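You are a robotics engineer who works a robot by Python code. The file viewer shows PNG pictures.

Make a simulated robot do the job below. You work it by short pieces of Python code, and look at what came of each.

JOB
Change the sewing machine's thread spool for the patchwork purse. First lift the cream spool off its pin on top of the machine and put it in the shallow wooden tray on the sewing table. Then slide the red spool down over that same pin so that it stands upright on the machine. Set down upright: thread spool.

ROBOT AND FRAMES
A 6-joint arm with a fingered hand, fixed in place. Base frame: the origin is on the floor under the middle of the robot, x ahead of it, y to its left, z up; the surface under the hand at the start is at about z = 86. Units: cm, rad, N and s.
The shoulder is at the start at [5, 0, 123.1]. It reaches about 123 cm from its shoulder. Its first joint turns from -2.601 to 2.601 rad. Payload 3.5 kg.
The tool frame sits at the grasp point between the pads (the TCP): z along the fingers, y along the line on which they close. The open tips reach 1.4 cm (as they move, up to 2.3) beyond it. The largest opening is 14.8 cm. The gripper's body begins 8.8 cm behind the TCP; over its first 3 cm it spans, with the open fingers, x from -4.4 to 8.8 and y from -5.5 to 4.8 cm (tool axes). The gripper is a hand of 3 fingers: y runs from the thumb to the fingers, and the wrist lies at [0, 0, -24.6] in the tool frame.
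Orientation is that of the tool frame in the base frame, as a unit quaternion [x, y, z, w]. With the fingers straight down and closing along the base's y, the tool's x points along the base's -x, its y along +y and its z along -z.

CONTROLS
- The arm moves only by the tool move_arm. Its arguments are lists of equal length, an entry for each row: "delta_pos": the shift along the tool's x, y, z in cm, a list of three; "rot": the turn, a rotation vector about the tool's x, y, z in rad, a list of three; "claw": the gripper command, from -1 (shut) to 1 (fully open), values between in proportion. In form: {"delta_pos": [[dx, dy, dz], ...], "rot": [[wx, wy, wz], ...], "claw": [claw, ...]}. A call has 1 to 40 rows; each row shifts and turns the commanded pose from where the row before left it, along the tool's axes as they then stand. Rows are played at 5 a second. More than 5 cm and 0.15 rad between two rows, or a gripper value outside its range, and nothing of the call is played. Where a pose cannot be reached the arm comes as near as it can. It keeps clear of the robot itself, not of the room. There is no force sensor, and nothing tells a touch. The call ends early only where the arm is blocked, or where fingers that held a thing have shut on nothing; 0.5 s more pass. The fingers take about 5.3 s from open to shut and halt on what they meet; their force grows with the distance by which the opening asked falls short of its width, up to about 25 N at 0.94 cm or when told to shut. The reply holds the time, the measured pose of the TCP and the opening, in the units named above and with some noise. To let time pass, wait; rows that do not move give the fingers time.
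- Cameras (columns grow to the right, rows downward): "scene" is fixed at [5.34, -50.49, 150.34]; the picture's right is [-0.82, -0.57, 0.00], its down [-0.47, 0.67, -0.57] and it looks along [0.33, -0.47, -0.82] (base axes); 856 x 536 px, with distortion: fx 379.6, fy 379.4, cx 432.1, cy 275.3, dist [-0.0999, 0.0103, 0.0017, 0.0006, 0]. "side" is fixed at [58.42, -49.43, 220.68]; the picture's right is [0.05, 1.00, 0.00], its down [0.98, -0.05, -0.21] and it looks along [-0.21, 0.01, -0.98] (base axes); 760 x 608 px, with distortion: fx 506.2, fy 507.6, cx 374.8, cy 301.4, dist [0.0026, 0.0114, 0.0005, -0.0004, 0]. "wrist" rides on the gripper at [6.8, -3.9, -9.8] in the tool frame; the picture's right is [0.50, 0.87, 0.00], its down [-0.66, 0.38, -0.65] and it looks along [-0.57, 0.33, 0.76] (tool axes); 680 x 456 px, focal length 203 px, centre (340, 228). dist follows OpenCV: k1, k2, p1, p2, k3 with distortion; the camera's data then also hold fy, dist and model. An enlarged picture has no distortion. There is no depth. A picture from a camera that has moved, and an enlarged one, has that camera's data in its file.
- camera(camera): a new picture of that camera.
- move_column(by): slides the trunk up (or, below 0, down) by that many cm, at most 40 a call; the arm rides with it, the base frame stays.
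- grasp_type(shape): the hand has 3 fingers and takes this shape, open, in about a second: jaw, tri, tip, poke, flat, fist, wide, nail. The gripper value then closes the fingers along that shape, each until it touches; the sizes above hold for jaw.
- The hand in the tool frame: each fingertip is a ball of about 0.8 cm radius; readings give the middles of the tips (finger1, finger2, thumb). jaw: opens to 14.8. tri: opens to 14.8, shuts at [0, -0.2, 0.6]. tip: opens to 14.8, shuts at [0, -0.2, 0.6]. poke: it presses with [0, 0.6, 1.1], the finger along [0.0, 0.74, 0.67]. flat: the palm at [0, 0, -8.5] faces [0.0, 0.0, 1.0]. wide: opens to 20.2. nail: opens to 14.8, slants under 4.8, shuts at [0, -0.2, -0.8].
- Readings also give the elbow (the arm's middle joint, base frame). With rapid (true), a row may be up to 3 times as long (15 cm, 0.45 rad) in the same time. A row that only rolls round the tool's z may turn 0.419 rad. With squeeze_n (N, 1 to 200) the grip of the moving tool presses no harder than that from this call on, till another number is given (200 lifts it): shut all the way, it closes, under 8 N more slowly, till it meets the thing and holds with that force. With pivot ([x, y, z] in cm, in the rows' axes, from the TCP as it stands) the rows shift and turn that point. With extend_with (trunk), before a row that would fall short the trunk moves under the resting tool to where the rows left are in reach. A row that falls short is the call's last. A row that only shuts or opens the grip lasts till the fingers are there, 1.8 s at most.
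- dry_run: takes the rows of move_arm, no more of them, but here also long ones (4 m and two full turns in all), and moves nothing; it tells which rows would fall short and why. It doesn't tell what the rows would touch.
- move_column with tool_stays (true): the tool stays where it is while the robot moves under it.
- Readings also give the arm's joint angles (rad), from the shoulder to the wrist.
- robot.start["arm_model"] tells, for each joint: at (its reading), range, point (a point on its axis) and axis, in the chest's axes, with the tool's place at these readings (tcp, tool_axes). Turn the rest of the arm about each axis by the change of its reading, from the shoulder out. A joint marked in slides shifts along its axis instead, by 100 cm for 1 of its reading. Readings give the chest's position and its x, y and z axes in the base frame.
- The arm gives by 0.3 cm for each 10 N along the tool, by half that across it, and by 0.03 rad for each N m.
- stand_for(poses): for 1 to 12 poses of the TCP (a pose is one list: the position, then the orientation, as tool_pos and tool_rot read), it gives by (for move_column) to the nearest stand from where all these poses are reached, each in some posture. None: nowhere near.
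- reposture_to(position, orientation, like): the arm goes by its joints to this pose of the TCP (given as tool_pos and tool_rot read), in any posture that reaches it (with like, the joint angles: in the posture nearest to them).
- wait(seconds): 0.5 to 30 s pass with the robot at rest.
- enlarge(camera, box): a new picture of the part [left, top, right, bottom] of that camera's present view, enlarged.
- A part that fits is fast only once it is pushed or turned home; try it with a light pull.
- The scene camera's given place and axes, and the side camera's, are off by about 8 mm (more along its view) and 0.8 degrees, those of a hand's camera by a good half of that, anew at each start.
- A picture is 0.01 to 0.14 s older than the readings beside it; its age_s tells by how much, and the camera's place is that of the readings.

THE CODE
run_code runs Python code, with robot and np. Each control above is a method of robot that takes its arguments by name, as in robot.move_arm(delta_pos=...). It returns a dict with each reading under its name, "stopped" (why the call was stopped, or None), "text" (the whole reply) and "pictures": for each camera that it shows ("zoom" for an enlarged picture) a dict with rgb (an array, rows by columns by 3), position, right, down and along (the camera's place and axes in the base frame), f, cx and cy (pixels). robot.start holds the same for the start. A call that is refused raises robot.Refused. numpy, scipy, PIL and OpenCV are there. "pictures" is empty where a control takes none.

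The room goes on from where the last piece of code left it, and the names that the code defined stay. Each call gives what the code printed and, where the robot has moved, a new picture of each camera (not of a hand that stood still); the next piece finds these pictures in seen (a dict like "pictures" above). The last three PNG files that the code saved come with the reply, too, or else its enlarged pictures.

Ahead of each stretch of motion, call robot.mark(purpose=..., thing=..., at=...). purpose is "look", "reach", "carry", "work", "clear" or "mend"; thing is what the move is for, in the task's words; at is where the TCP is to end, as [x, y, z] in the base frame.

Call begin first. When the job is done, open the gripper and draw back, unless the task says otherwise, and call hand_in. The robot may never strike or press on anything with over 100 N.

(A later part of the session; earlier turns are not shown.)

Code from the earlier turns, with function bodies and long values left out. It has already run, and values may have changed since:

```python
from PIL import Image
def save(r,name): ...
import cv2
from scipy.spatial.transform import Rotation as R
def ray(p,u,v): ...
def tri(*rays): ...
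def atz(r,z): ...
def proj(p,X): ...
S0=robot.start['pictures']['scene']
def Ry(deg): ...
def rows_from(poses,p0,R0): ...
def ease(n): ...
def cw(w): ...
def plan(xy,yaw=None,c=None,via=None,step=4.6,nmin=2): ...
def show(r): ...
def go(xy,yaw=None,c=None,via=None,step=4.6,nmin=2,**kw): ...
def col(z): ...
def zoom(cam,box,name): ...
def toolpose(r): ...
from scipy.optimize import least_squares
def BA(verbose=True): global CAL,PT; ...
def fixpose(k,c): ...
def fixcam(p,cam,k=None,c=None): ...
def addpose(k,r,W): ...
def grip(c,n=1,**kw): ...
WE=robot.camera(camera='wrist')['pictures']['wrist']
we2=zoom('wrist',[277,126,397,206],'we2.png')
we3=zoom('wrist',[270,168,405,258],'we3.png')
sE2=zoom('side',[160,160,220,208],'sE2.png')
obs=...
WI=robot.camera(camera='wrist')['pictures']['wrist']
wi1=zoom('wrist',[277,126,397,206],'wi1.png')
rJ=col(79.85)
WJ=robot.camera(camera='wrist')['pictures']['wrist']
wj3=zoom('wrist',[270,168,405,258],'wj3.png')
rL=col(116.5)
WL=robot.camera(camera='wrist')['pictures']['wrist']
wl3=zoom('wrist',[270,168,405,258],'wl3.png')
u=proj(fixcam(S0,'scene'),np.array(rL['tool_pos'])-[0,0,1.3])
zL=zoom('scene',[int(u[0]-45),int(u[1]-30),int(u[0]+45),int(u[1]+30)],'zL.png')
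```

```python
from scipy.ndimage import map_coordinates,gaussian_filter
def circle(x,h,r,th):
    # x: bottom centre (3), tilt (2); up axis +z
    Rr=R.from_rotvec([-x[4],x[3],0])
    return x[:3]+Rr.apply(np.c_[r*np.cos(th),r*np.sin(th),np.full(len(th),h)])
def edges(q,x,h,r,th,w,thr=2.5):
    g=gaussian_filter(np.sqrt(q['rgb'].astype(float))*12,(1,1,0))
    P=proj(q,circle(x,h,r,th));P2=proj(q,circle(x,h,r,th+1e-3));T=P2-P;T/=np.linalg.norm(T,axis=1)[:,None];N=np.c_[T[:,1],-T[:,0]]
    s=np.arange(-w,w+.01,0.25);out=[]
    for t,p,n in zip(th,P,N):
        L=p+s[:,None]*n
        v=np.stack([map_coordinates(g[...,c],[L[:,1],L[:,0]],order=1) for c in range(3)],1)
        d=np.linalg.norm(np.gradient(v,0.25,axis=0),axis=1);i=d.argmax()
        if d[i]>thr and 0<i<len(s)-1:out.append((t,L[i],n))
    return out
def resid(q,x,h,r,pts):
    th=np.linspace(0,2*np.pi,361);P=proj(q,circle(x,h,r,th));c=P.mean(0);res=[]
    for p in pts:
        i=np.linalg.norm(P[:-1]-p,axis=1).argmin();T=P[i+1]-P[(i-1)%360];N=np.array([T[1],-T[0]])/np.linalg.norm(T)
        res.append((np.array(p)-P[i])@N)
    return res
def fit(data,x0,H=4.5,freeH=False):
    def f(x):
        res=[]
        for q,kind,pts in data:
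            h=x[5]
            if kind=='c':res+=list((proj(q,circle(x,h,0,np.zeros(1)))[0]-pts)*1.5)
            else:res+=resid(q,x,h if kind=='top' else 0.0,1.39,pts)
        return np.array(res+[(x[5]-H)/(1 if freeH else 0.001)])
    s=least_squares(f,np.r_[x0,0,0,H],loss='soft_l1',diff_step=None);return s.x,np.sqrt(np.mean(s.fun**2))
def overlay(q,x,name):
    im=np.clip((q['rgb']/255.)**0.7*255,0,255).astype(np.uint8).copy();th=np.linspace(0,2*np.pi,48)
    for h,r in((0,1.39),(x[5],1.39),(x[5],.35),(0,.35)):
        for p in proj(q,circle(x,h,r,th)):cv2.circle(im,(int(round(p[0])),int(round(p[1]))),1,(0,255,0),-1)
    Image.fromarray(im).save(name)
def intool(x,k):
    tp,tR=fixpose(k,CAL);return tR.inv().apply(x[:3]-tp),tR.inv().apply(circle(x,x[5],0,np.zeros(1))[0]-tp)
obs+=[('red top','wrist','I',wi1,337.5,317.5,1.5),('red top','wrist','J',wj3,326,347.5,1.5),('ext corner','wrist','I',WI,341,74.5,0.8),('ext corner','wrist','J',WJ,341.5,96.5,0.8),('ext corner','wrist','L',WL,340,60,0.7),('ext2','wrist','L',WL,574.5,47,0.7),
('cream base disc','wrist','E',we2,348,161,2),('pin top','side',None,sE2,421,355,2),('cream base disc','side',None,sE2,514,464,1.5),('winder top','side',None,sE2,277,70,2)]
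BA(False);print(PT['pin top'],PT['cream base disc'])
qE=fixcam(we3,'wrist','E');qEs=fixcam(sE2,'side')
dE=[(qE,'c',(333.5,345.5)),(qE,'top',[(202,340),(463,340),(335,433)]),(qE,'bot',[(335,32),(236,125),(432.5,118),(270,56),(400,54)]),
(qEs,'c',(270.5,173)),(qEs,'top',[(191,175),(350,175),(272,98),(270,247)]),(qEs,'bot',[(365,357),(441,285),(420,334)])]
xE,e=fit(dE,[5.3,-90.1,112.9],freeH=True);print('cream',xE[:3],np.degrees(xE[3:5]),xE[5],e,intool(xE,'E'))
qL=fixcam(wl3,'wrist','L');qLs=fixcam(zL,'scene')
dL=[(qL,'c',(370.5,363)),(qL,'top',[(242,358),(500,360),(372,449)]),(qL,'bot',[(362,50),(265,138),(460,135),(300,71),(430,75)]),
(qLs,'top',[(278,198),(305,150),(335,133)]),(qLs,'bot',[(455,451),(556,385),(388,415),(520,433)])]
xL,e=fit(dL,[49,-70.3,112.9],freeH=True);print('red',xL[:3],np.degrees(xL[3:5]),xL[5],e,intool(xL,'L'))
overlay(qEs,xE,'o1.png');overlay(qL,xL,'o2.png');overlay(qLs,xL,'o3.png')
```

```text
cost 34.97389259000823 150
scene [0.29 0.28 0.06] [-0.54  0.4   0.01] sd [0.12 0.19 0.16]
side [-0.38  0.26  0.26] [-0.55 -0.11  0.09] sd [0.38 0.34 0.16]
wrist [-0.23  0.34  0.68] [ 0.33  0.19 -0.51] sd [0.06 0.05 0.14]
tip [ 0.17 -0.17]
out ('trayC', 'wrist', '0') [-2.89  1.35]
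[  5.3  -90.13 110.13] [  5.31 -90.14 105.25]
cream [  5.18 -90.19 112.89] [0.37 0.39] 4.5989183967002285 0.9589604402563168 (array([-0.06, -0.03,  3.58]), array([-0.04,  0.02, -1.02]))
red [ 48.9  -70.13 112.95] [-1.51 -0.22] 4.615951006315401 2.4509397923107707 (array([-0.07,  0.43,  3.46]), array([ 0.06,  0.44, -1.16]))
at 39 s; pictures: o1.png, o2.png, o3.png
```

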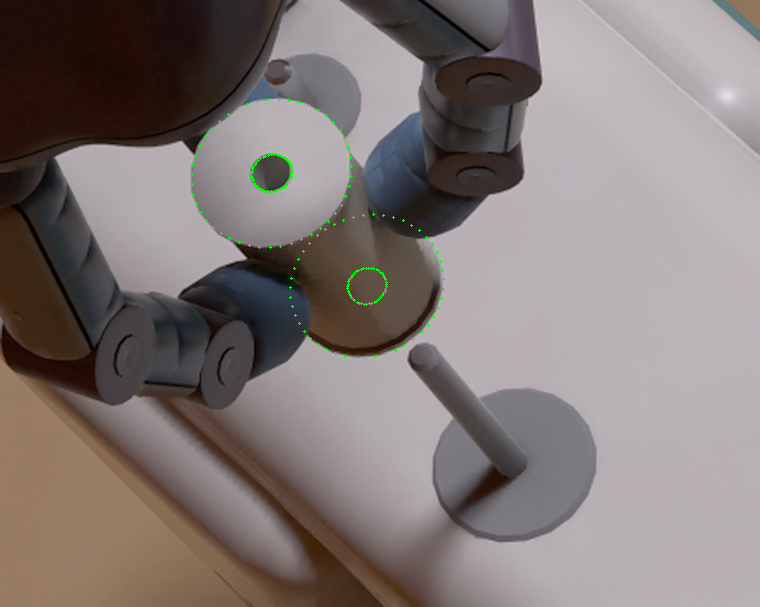

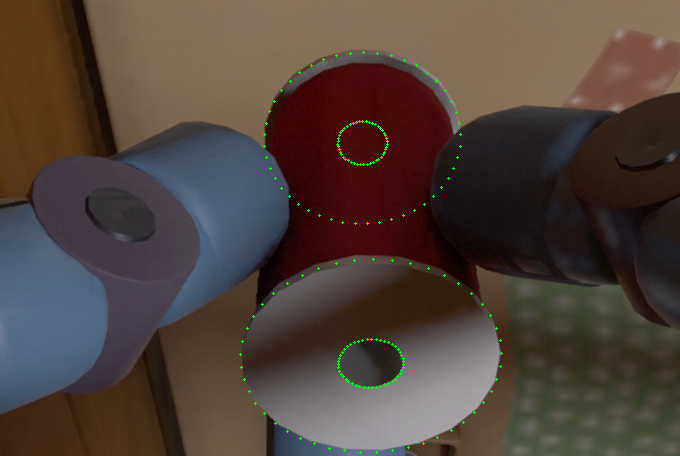

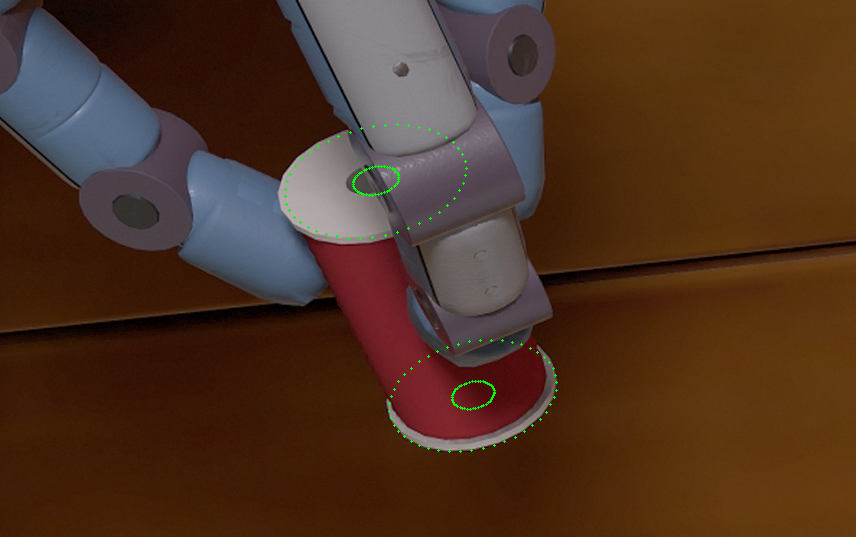

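```python
rM=go((5.0,-90.38),-53)
WM=robot.camera(camera='wrist')['pictures']['wrist'];addpose('M',rM,WM)
wm3=zoom('wrist',[270,168,405,258],'wm3.png')
wm2=zoom('wrist',[277,126,397,206],'wm2.png')
sM2=zoom('side',[160,160,220,208],'sM2.png')
```

```text
stopped None | cmd [  5.   -90.38 116.5 ] | pos [4.89, -90.31, 116.59] [0.446, 0.895, -0.002, 0.001] w 2.19 tips [[1.87, 1.12, 0.54], [-1.81, 1.15, 0.55], [-0.04, -1.54, 0.58]] q [1.573, 0.0, 0.222, 0.241, 0.002, -1.567, -2.22] t 42.3
pose M [  4.88 -90.17 116.38] [4.89, -90.31, 116.59] [0.445, 0.8955, -0.001, 0.0004]
at 42 s; pictures: scene, wrist, side, wm3.png, wm2.png, sM2.png
```

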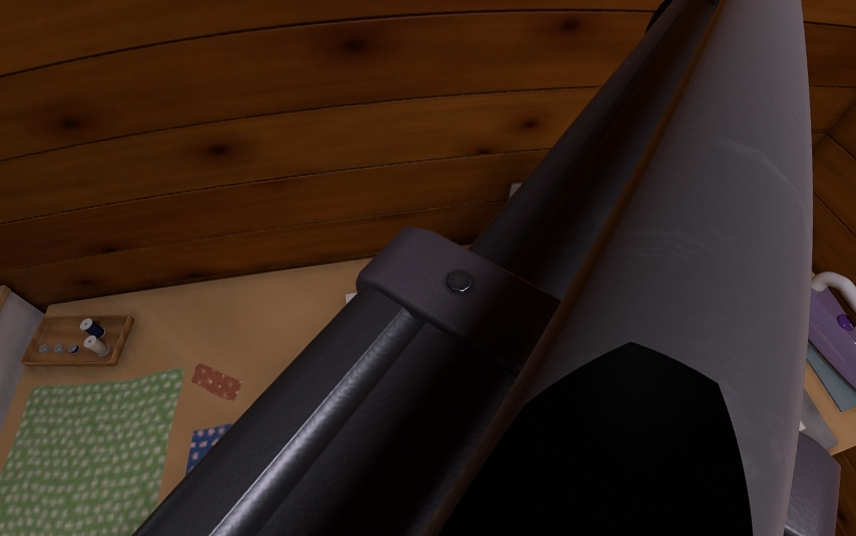

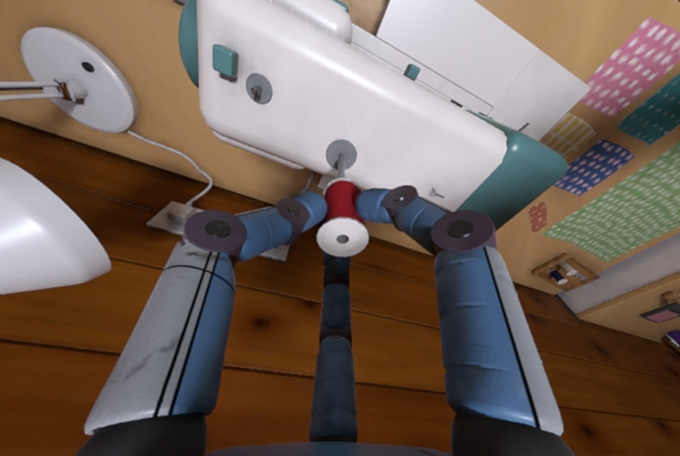

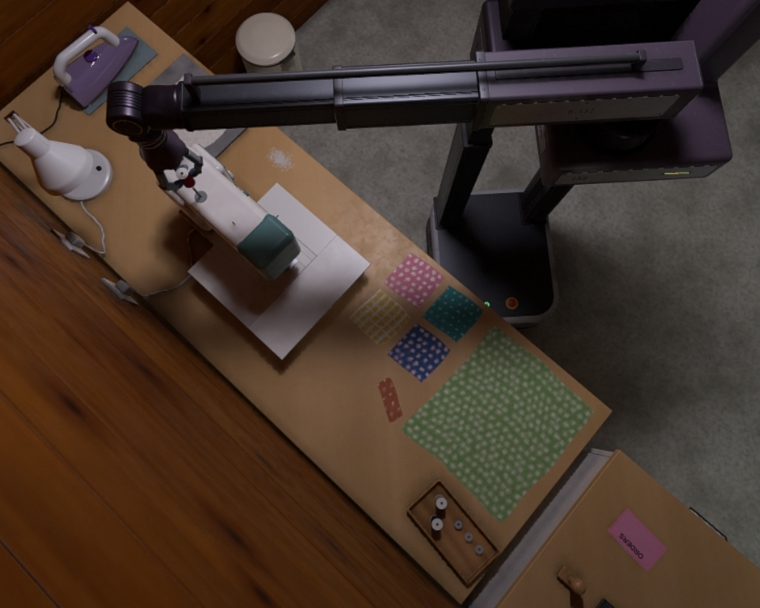

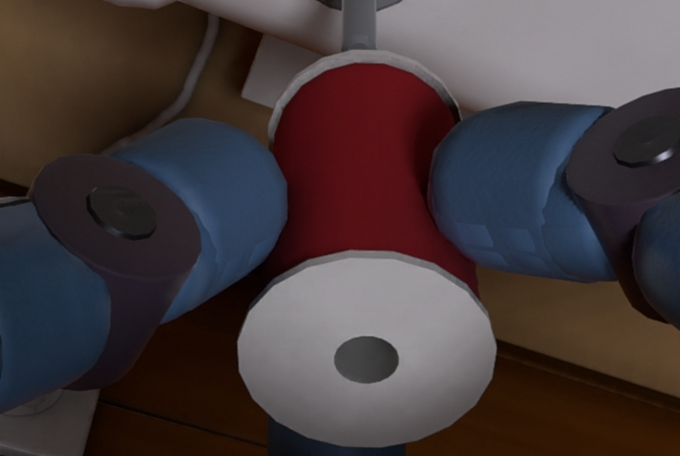

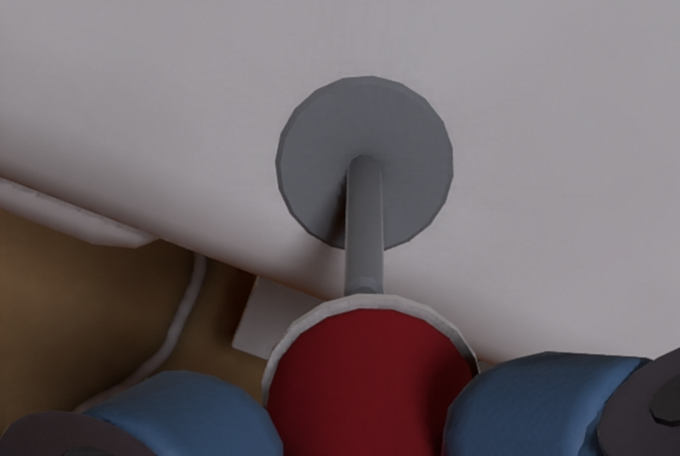

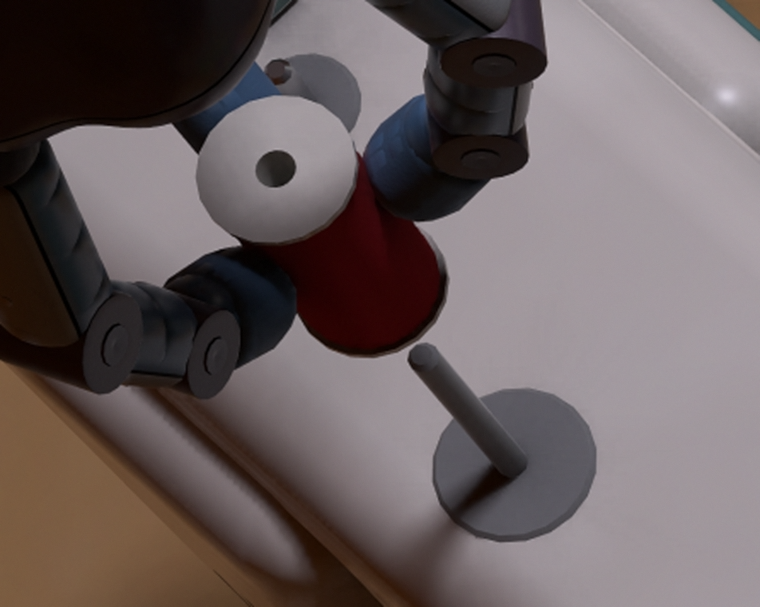

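```python
wm4=zoom('wrist',[190,40,310,120],'wm4.png')
# track features from view E to view M to tie the two hand poses together
gE=cv2.cvtColor(WE['rgb'],cv2.COLOR_RGB2GRAY);gM=cv2.cvtColor(WM['rgb'],cv2.COLOR_RGB2GRAY)
for n in('ext2','seam','winder top','guide'):
    u=proj(fixcam(WE,'wrist','E'),PT[n]).astype(np.float32)
    v,st,er=cv2.calcOpticalFlowPyrLK(gE,gM,u.reshape(1,1,2),None,winSize=(15,15),maxLevel=1);print(n,u,v.ravel())
    if n!='seam':obs.append((n,'wrist','M',WM,*map(float,v.ravel()),0.4))
obs+=[('cream base disc','wrist','M',wm2,364.5,169.5,1.5),('pin top','wrist','M',wm2,364.5,297,2.5)]
BA(False);print(PT['pin top'],PT['cream base disc'],fixpose('M',CAL)[0],fixpose('E',CAL)[0])
qE=fixcam(we3,'wrist','E');qEs=fixcam(sE2,'side')
dE=[((qE if i<3 else qEs),d[1],d[2]) for i,d in enumerate(dE)]
xE,e=fit(dE,[5.3,-90.1,112.9],H=4.6);print('cream',xE[:3],np.degrees(xE[3:5]),xE[5],e,intool(xE,'E'))
qM=fixcam(wm3,'wrist','M');qMs=fixcam(sM2,'side')
dM=[(qM,'c',(366.5,359.5)),(qM,'top',[(237,350),(496,355),(368,447)]),(qM,'bot',[(362,49),(267.5,138),(461,122),(300,72),(430,73)]),
(qMs,'c',(276,169)),(qMs,'top',[(196,172),(356,168),(278,95),(275,242)]),(qMs,'bot',[(365,358),(449,283),(425,335),(325,346)])]
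xM,e=fit(dM,[5.3,-90.1,112.9],H=4.6);print('red',xM[:3],np.degrees(xM[3:5]),xM[5],e,intool(xM,'M'))
overlay(qM,xM,'o2.png');overlay(qMs,xM,'o3.png')
```

```text
ext2 [587.5   87.16] [590.08  88.27]
seam [536.1   48.57] [535.84  47.46]
winder top [248.47  89.25] [253.16  91.53]
guide [434.68 192.18] [436.71 193.55]
cost 35.670243767686166 160
scene [0.29 0.26 0.06] [-0.53  0.41  0.01] sd [0.12 0.19 0.16]
side [-0.39  0.26  0.26] [-0.55 -0.12  0.08] sd [0.38 0.34 0.16]
wrist [-0.23  0.34  0.68] [ 0.32  0.19 -0.5 ] sd [0.06 0.05 0.14]
tip [ 0.17 -0.17]
out ('trayC', 'wrist', '0') [-2.89  1.36]
[  5.3  -90.12 110.14] [  5.32 -90.13 105.27] [  4.88 -90.26 116.49] [  5.17 -90.13 116.47]
cream [  5.18 -90.18 112.89] [0.34 0.4 ] 4.599994047426754 0.9169614322463667 (array([-0.06, -0.02,  3.58]), array([-0.03,  0.03, -1.02]))
red [  5.27 -90.03 112.99] [-1.03  0.39] 4.599964484024923 1.0349459433312471 (array([-0.04,  0.45,  3.5 ]), array([ 0.03,  0.4 , -1.1 ]))
at 42 s; pictures: wm4.png, o2.png, o3.png
```

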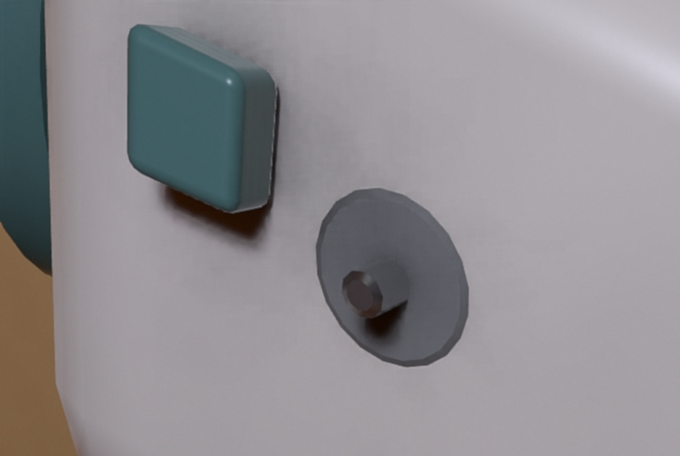

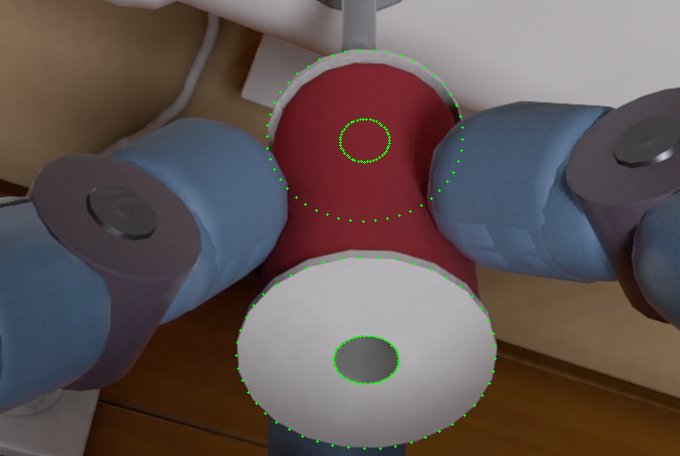

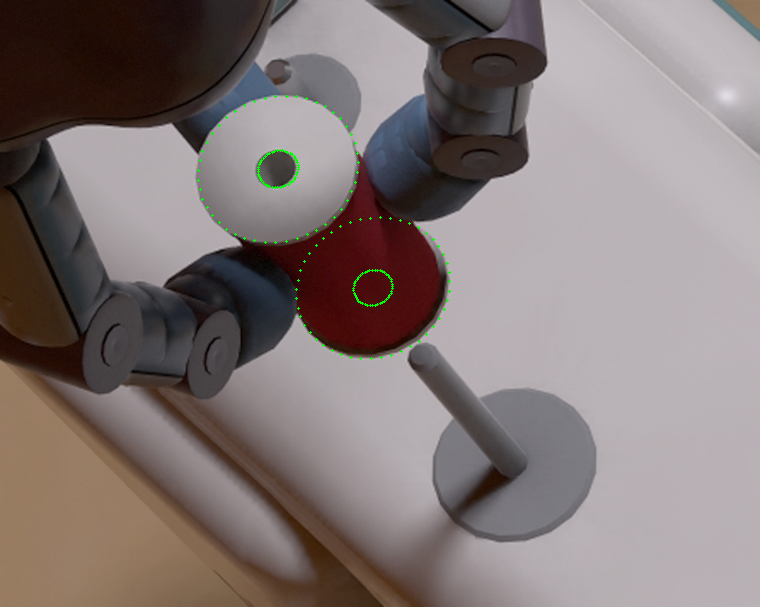

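```python
r=go((5.01,-90.51))
rN=col(114.05)
WN=robot.camera(camera='wrist')['pictures']['wrist'];addpose('N',rN,WN)
wn3=zoom('wrist',[270,168,405,258],'wn3.png')
wn2=zoom('wrist',[277,126,397,206],'wn2.png')
sN2=zoom('side',[160,160,220,208],'sN2.png')
```

```text
stopped None | cmd [  5.01 -90.51 116.5 ] | pos [4.89, -90.38, 116.57] [0.445, 0.896, 0.0, 0.0] w 2.19 tips [[1.87, 1.12, 0.54], [-1.81, 1.15, 0.55], [-0.04, -1.54, 0.58]] q [1.573, 0.0, 0.222, 0.241, 0.0, -1.567, -2.222] t 43.0
stopped None | cmd [  5.01 -90.51 114.05] | pos [4.77, -90.46, 114.0] [0.445, 0.896, 0.0, 0.0] w 2.19 tips [[1.87, 1.12, 0.54], [-1.81, 1.15, 0.55], [-0.04, -1.54, 0.58]] q [1.573, 0.0, 0.222, 0.241, 0.0, -1.567, -2.222] t 44.0
pose N [  4.82 -90.36 114.03] [4.77, -90.46, 114.0] [0.4442, 0.8959, -0.0013, 0.0002]
at 44 s; pictures: scene, wrist, side, wn3.png, wn2.png, sN2.png
```

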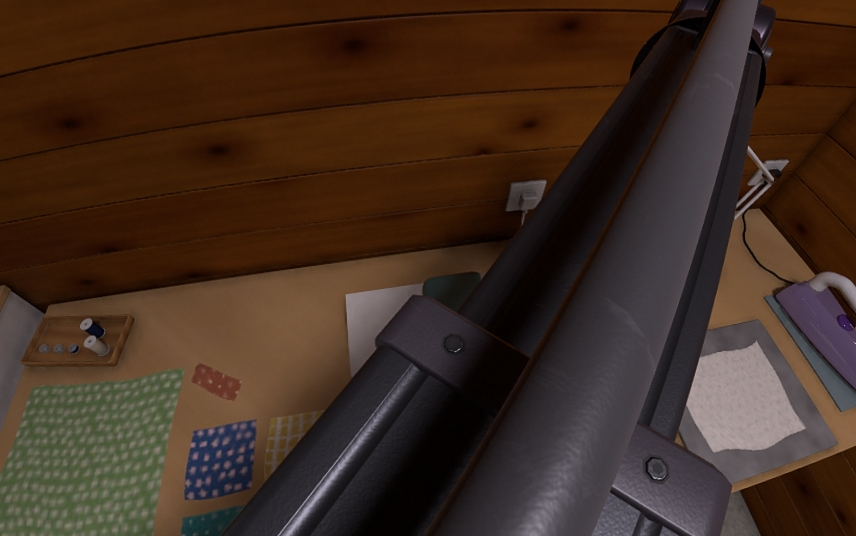

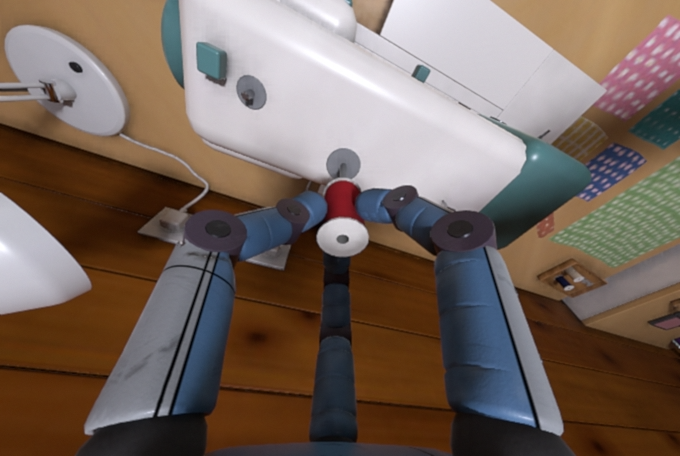

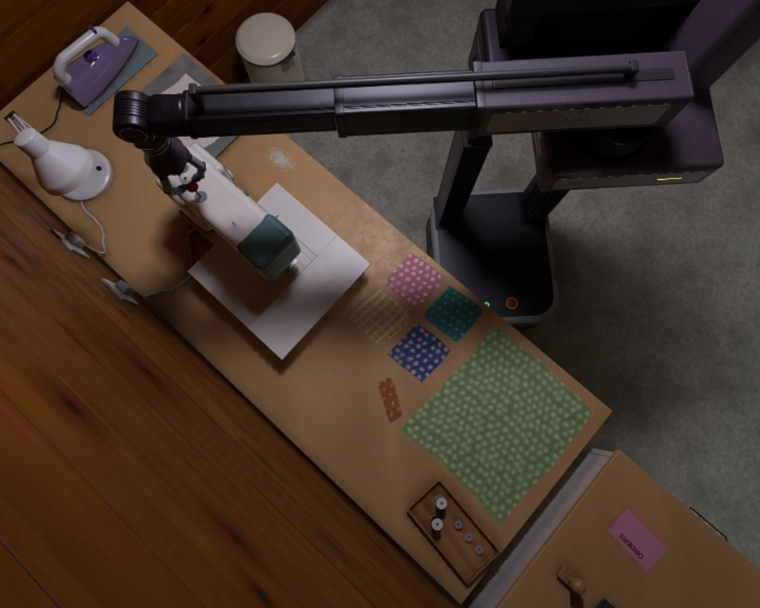

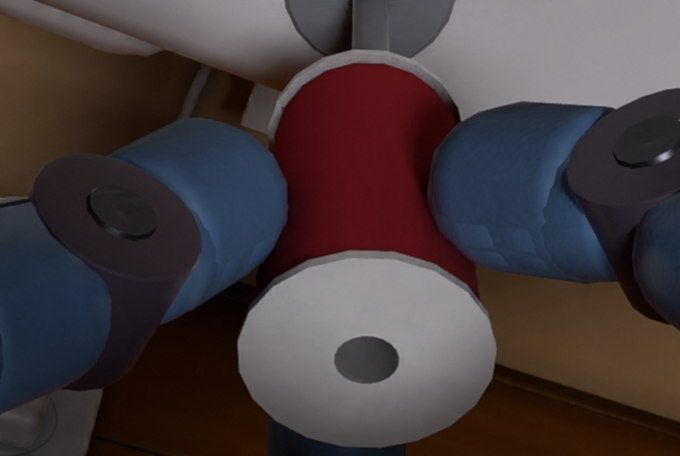

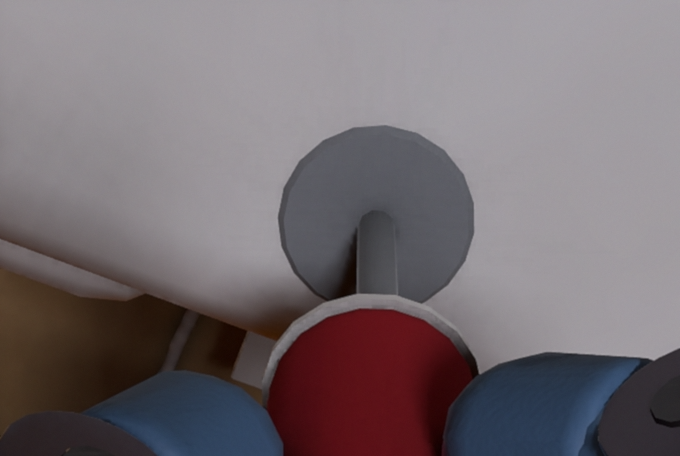

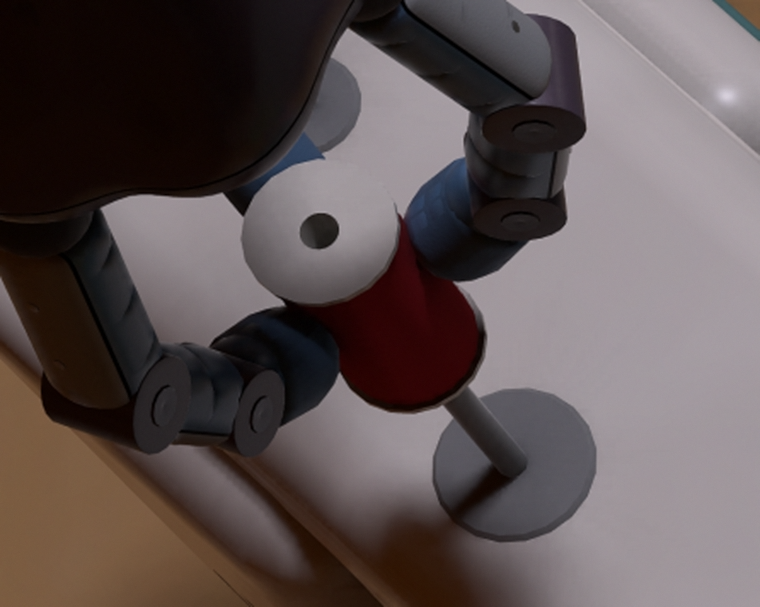

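```python
wn4=zoom('wrist',[190,50,310,130],'wn4.png')
gN=cv2.cvtColor(WN['rgb'],cv2.COLOR_RGB2GRAY)
u=proj(fixcam(WE,'wrist','E'),PT['ext2']).astype(np.float32);v0=proj(fixcam(WN,'wrist','N'),PT['ext2']).astype(np.float32)
v,st,er=cv2.calcOpticalFlowPyrLK(gE,gN,u.reshape(1,1,2),v0.reshape(1,1,2).copy(),winSize=(11,11),maxLevel=0,flags=cv2.OPTFLOW_USE_INITIAL_FLOW);print(v0,v)
obs+=[('ext2','wrist','N',WN,*map(float,v.ravel()),0.5),('cream base disc','wrist','N',wn2,376.5,225.5,1.5)]
BA(False);print(PT['pin top'],PT['cream base disc'],fixpose('N',CAL)[0])
qN=fixcam(wn3,'wrist','N');qNs=fixcam(sN2,'side')
dN=[(qN,d[1],d[2]) for d in dM[:3]]+[(qNs,'c',(319.5,231)),(qNs,'top',[(242,233),(399,230),(321,159),(318,303)]),(qNs,'bot',[(405,413),(487,340),(463,391),(365,401)])]
xN,e=fit(dN,[5.3,-90.1,110.5],H=4.6);print('red',xN[:3],np.degrees(xN[3:5]),e,intool(xN,'N'))
for q in (qN,qNs):
    print(proj(q,[xN[:3],[*PT['pin top'][:2],xN[2]],circle(xN,4.6,0,np.zeros(1))[0],[*PT['pin top'][:2],xN[2]+4.6]]))
print(proj(fixcam(wn4,'wrist','N'),PT['winder top']))
overlay(qNs,xN,'o3.png')
```

```text
[605.24  91.45] [[[605.39  89.54]]]
cost 37.91225299892542 164
scene [0.3  0.26 0.07] [-0.51  0.41  0.  ] sd [0.12 0.19 0.16]
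side [-0.39  0.25  0.26] [-0.54 -0.11  0.08] sd [0.38 0.34 0.16]
wrist [-0.23  0.34  0.69] [ 0.3   0.19 -0.48] sd [0.06 0.05 0.14]
tip [ 0.17 -0.17]
out ('trayC', 'wrist', '0') [-2.89  1.38]
[  5.3  -90.11 110.14] [  5.31 -90.11 105.26] [  4.83 -90.44 114.03]
red [  5.22 -90.2  110.5 ] [-0.85  0.38] 0.6882577404535113 (array([-0.04,  0.46,  3.53]), array([ 0.01,  0.42, -1.07]))
[[364.36 139.87]
 [372.1  142.02]
 [366.26 359.88]
 [376.17 367.28]]
[[412.06 344.07]
 [416.78 347.56]
 [320.68 230.7 ]
 [323.76 237.95]]
[305.6  262.88]
at 44 s; pictures: wn4.png, o3.png
```

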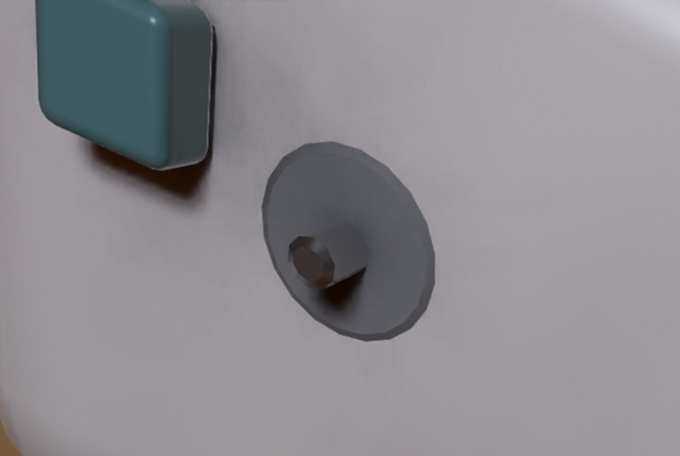

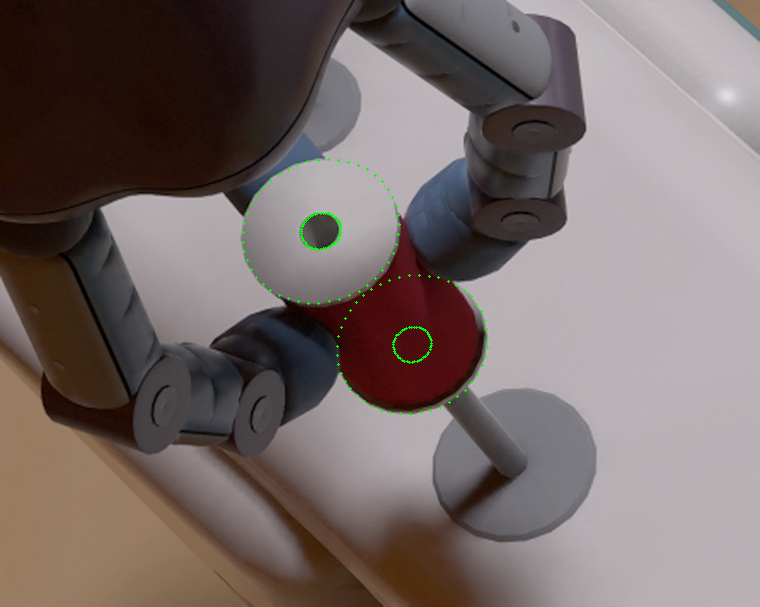

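```python
rO=go((5.10,-90.45))
WO=robot.camera(camera='wrist')['pictures']['wrist']
wo3=zoom('wrist',[270,168,405,258],'wo3.png')
wo2=zoom('wrist',[277,126,397,206],'wo2.png')
sO2=zoom('side',[160,160,220,208],'sO2.png')
def shift(a,b,c,h):
    A=cv2.cvtColor(a['rgb'],cv2.COLOR_RGB2GRAY);Bq=cv2.cvtColor(b['rgb'],cv2.COLOR_RGB2GRAY)
    v,st,er=cv2.calcOpticalFlowPyrLK(A,Bq,np.float32([[c]]),None,winSize=(2*h+1,2*h+1),maxLevel=2);return v.ravel()-c
d1=shift(sN2,sO2,(319.5,231),30);d2=shift(wn2,wo2,(376,170),105);print(d1,d2)
print(atz(ray(qNs,*(d1+[319.5,231])),115.1)-atz(ray(qNs,319.5,231),115.1))
```

```text
stopped None | cmd [  5.1  -90.45 114.05] | pos [4.89, -90.37, 114.11] [0.445, 0.896, 0.0, 0.0] w 2.19 tips [[1.87, 1.12, 0.54], [-1.81, 1.15, 0.55], [-0.04, -1.54, 0.58]] q [1.573, 0.0, 0.222, 0.241, 0.0, -1.567, -2.222] t 44.7
[1.51 3.92] [-2.91 -2.61]
[0.08 0.03 0.  ]
at 45 s; pictures: scene, wrist, side, wo3.png, wo2.png, sO2.png
```

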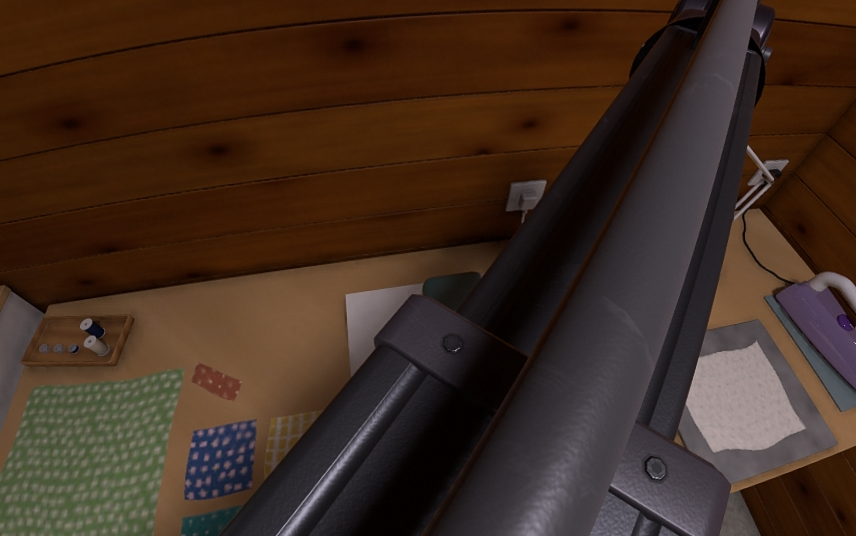

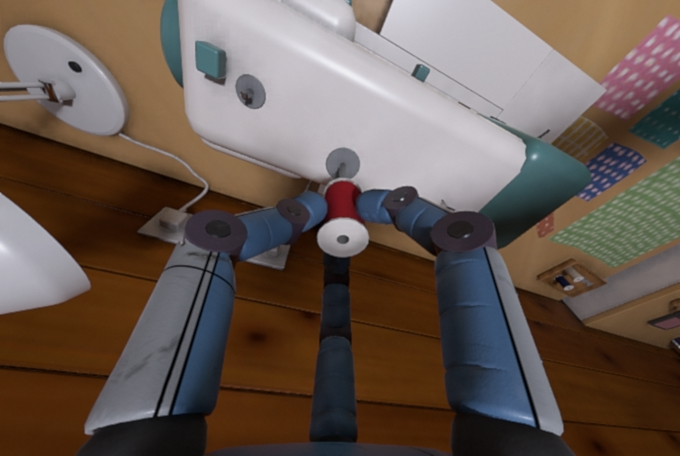

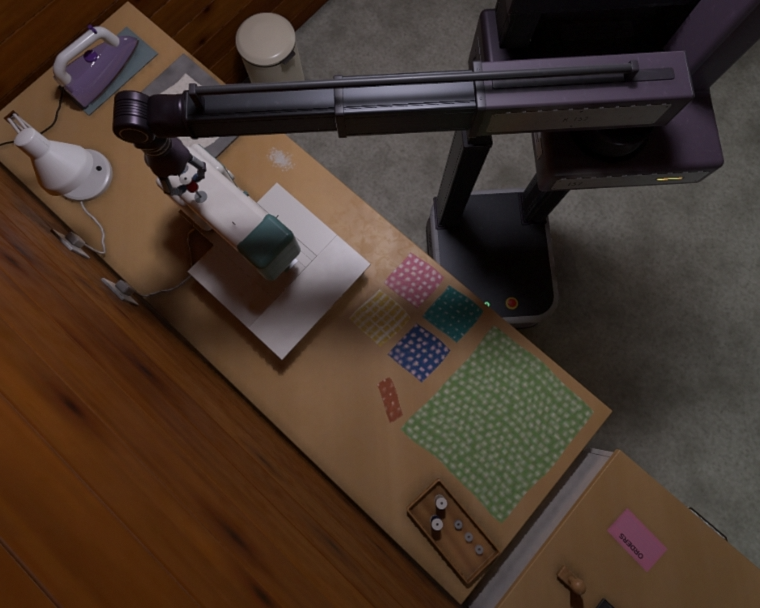

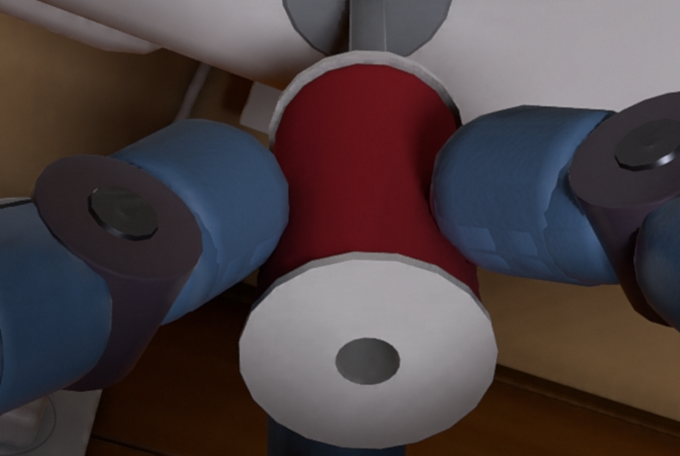

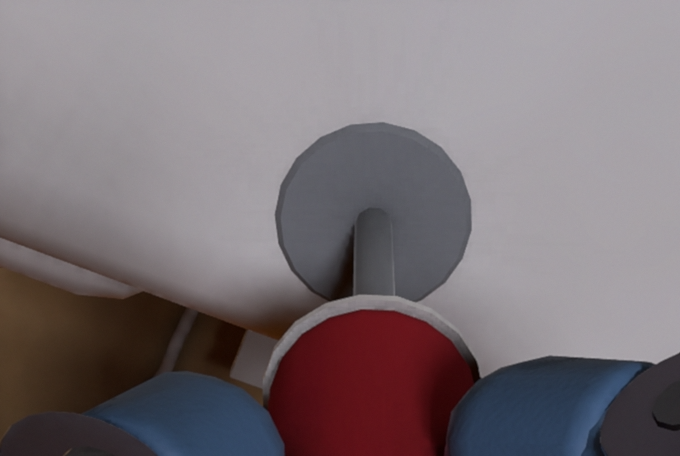

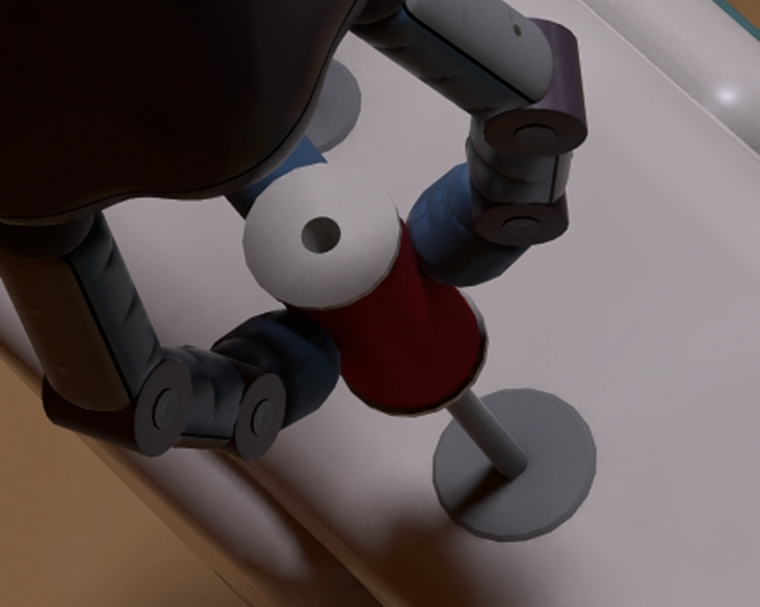

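```python
robot.mark(purpose='carry',thing='red spool',at=[5.0,-90.4,108.8])
rP=col(112.9)
wp3=zoom('wrist',[270,168,405,258],'wp3.png')
sP2=zoom('side',[160,160,220,208],'sP2.png')
print(shift(wo3,wp3,(367.5,361),45))
print(proj(qNs,[5.27,-90.14,115.1-1.15]))
```

```text
stopped None | cmd [  5.1  -90.45 112.9 ] | pos [4.93, -90.4, 112.88] [0.445, 0.896, 0.0, 0.0] w 2.16 tips [[1.87, 1.12, 0.54], [-1.81, 1.15, 0.55], [-0.04, -1.54, 0.58]] q [1.573, 0.0, 0.222, 0.241, 0.0, -1.567, -2.222] t 45.5
[ 0.17 -0.05]
[346.3  264.93]
at 46 s; pictures: scene, wrist, side, wp3.png, sP2.png
```

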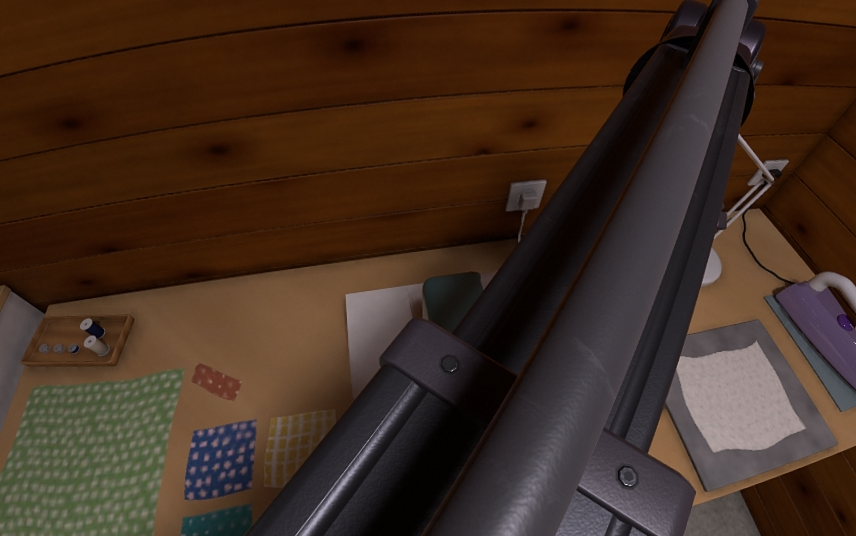

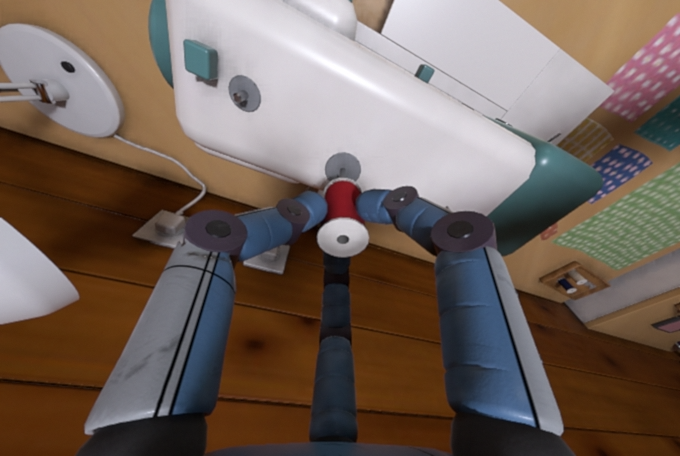

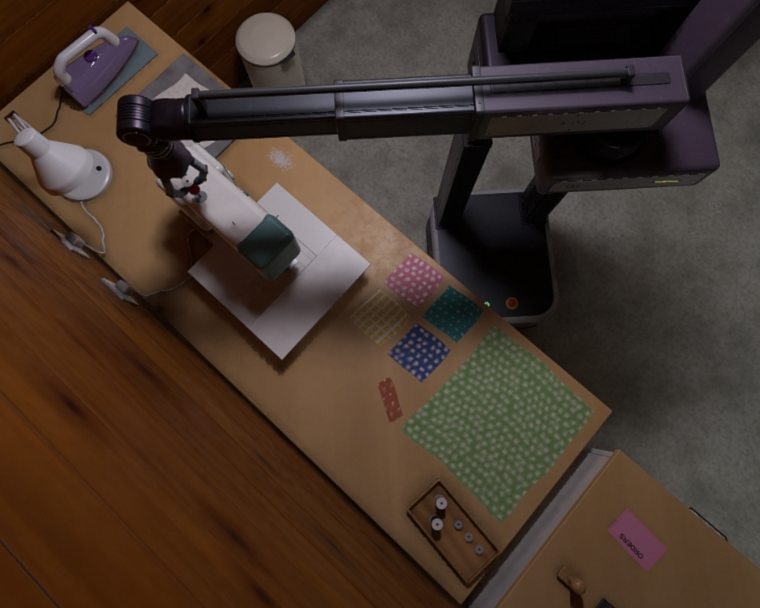

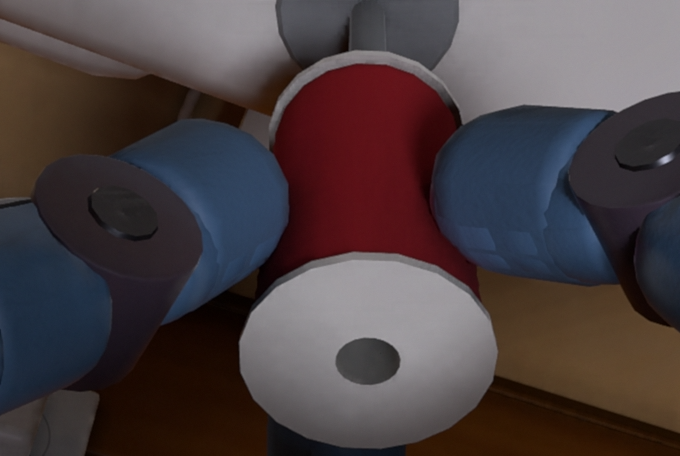

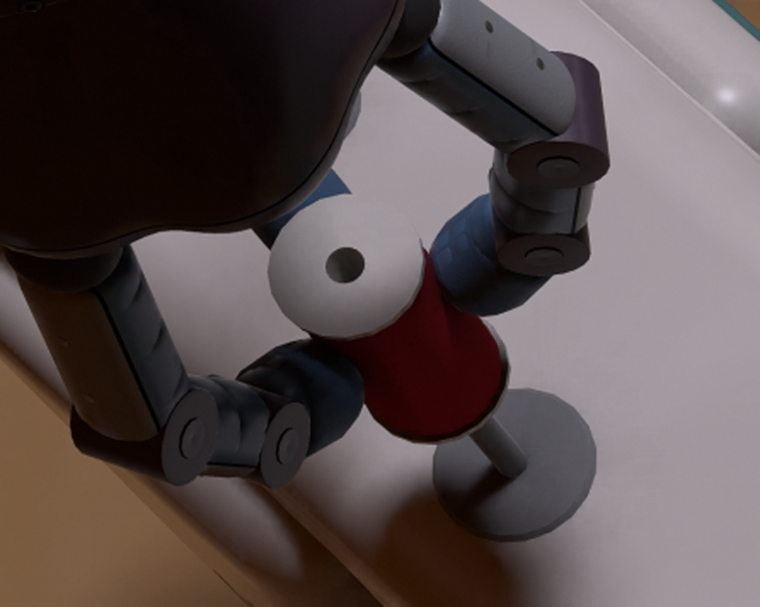

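```python
rQ=col(108.87)
wq3=zoom('wrist',[270,168,405,258],'wq3.png')
sQ=zoom('side',[140,130,260,226],'sQ.png')
```

```text
stopped None | cmd [  5.1  -90.45 108.87] | pos [4.93, -90.48, 108.96] [0.445, 0.896, 0.0, 0.0] w 2.19 tips [[1.87, 1.12, 0.54], [-1.76, 1.08, 0.6], [-0.04, -1.54, 0.58]] q [1.573, 0.0, 0.222, 0.241, 0.0, -1.567, -2.222] t 46.5
at 46 s; pictures: scene, wrist, side, wq3.png, sQ.png
```

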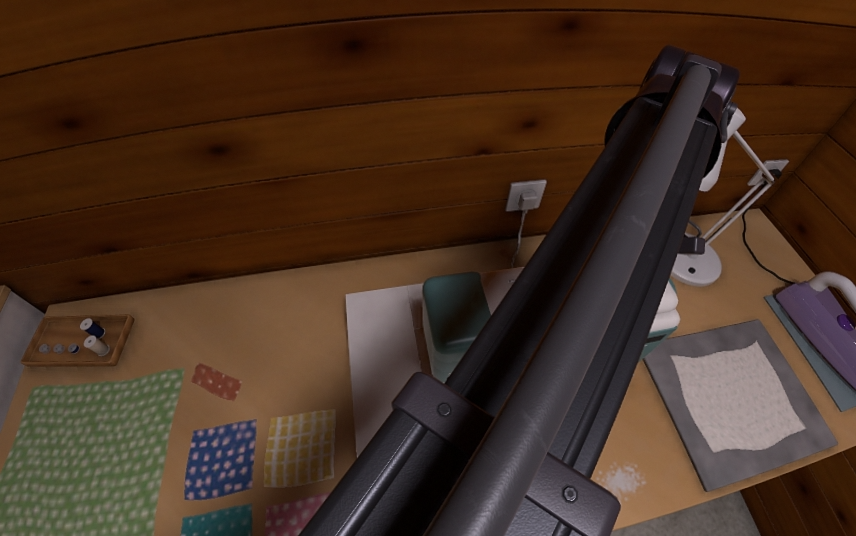

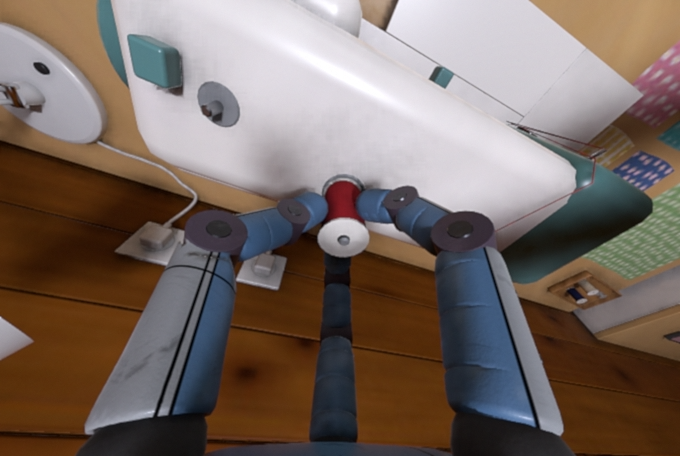

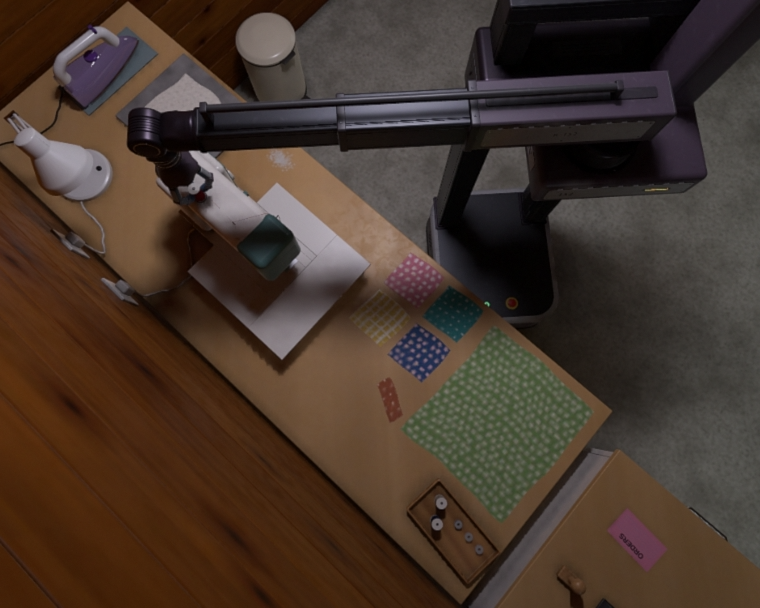

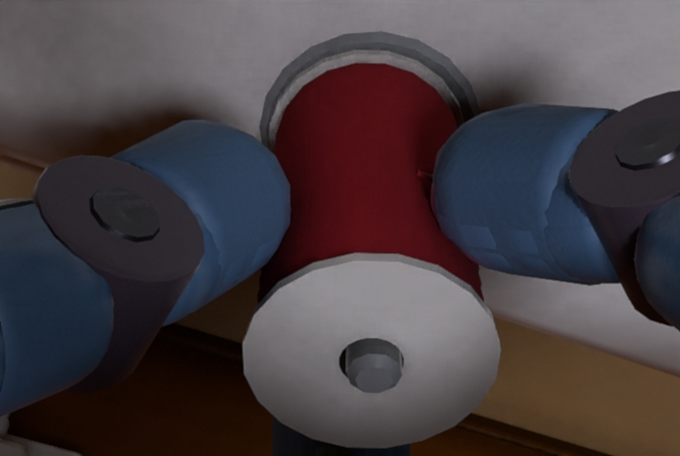

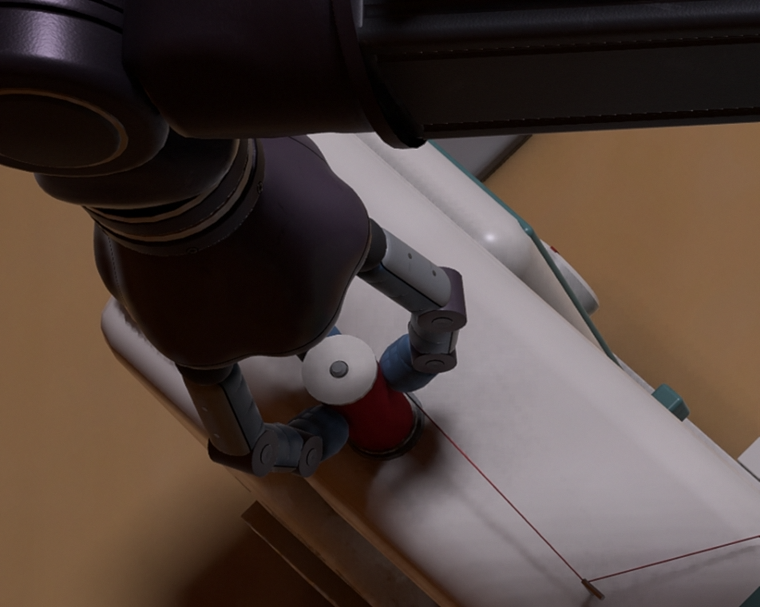

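```python
robot.mark(purpose='clear',thing='red spool',at=[14.0,-76.0,117.0])
r=grip(cw(6.0))
assert r['width']>5
col(117.0)
r=go((14.0,-76.0),c=1.0,nmin=14)
f1=zoom('scene',[550,225,640,295],'f1.png')
f2=zoom('side',[385,475,530,600],'f2.png')
W=robot.camera(camera='wrist')['pictures']['wrist'];u=proj(W,[5.3,-90.1,108])
f3=zoom('wrist',[int(max(0,u[0]-90)),int(max(0,u[1]-60)),int(max(0,u[0]-90))+180,int(max(0,u[1]-60))+120],'f3.png')
```

```text
stopped None | cmd [  5.1  -90.45 108.87] | pos [4.83, -90.5, 108.88] [0.445, 0.896, 0.0, 0.0] w 6.0 tips [[3.31, 1.95, 0.58], [-3.31, 1.88, 0.6], [0.09, -3.73, 0.66]] q [1.573, 0.0, 0.222, 0.241, 0.0, -1.567, -2.222] t 47.9
stopped None | cmd [  5.1  -90.45 117.  ] | pos [4.88, -90.38, 117.2] [0.445, 0.896, -0.001, 0.001] w 6.01 tips [[3.3, 1.92, 0.55], [-3.31, 1.88, 0.6], [0.09, -3.73, 0.66]] q [1.571, 0.0, 0.222, 0.241, 0.0, -1.567, -2.22] t 49.3
stopped None | cmd [ 14. -76. 117.] | pos [13.81, -75.93, 117.06] [0.445, 0.896, -0.001, 0.001] w 14.68 tips [[7.18, 4.11, 0.5], [-7.22, 4.05, 0.63], [0.07, -8.16, 0.63]] q [1.456, 0.0, 0.154, 0.171, 0.0, -1.567, -2.103] t 52.6
at 53 s; pictures: scene, wrist, side, f1.png, f2.png, f3.png
```

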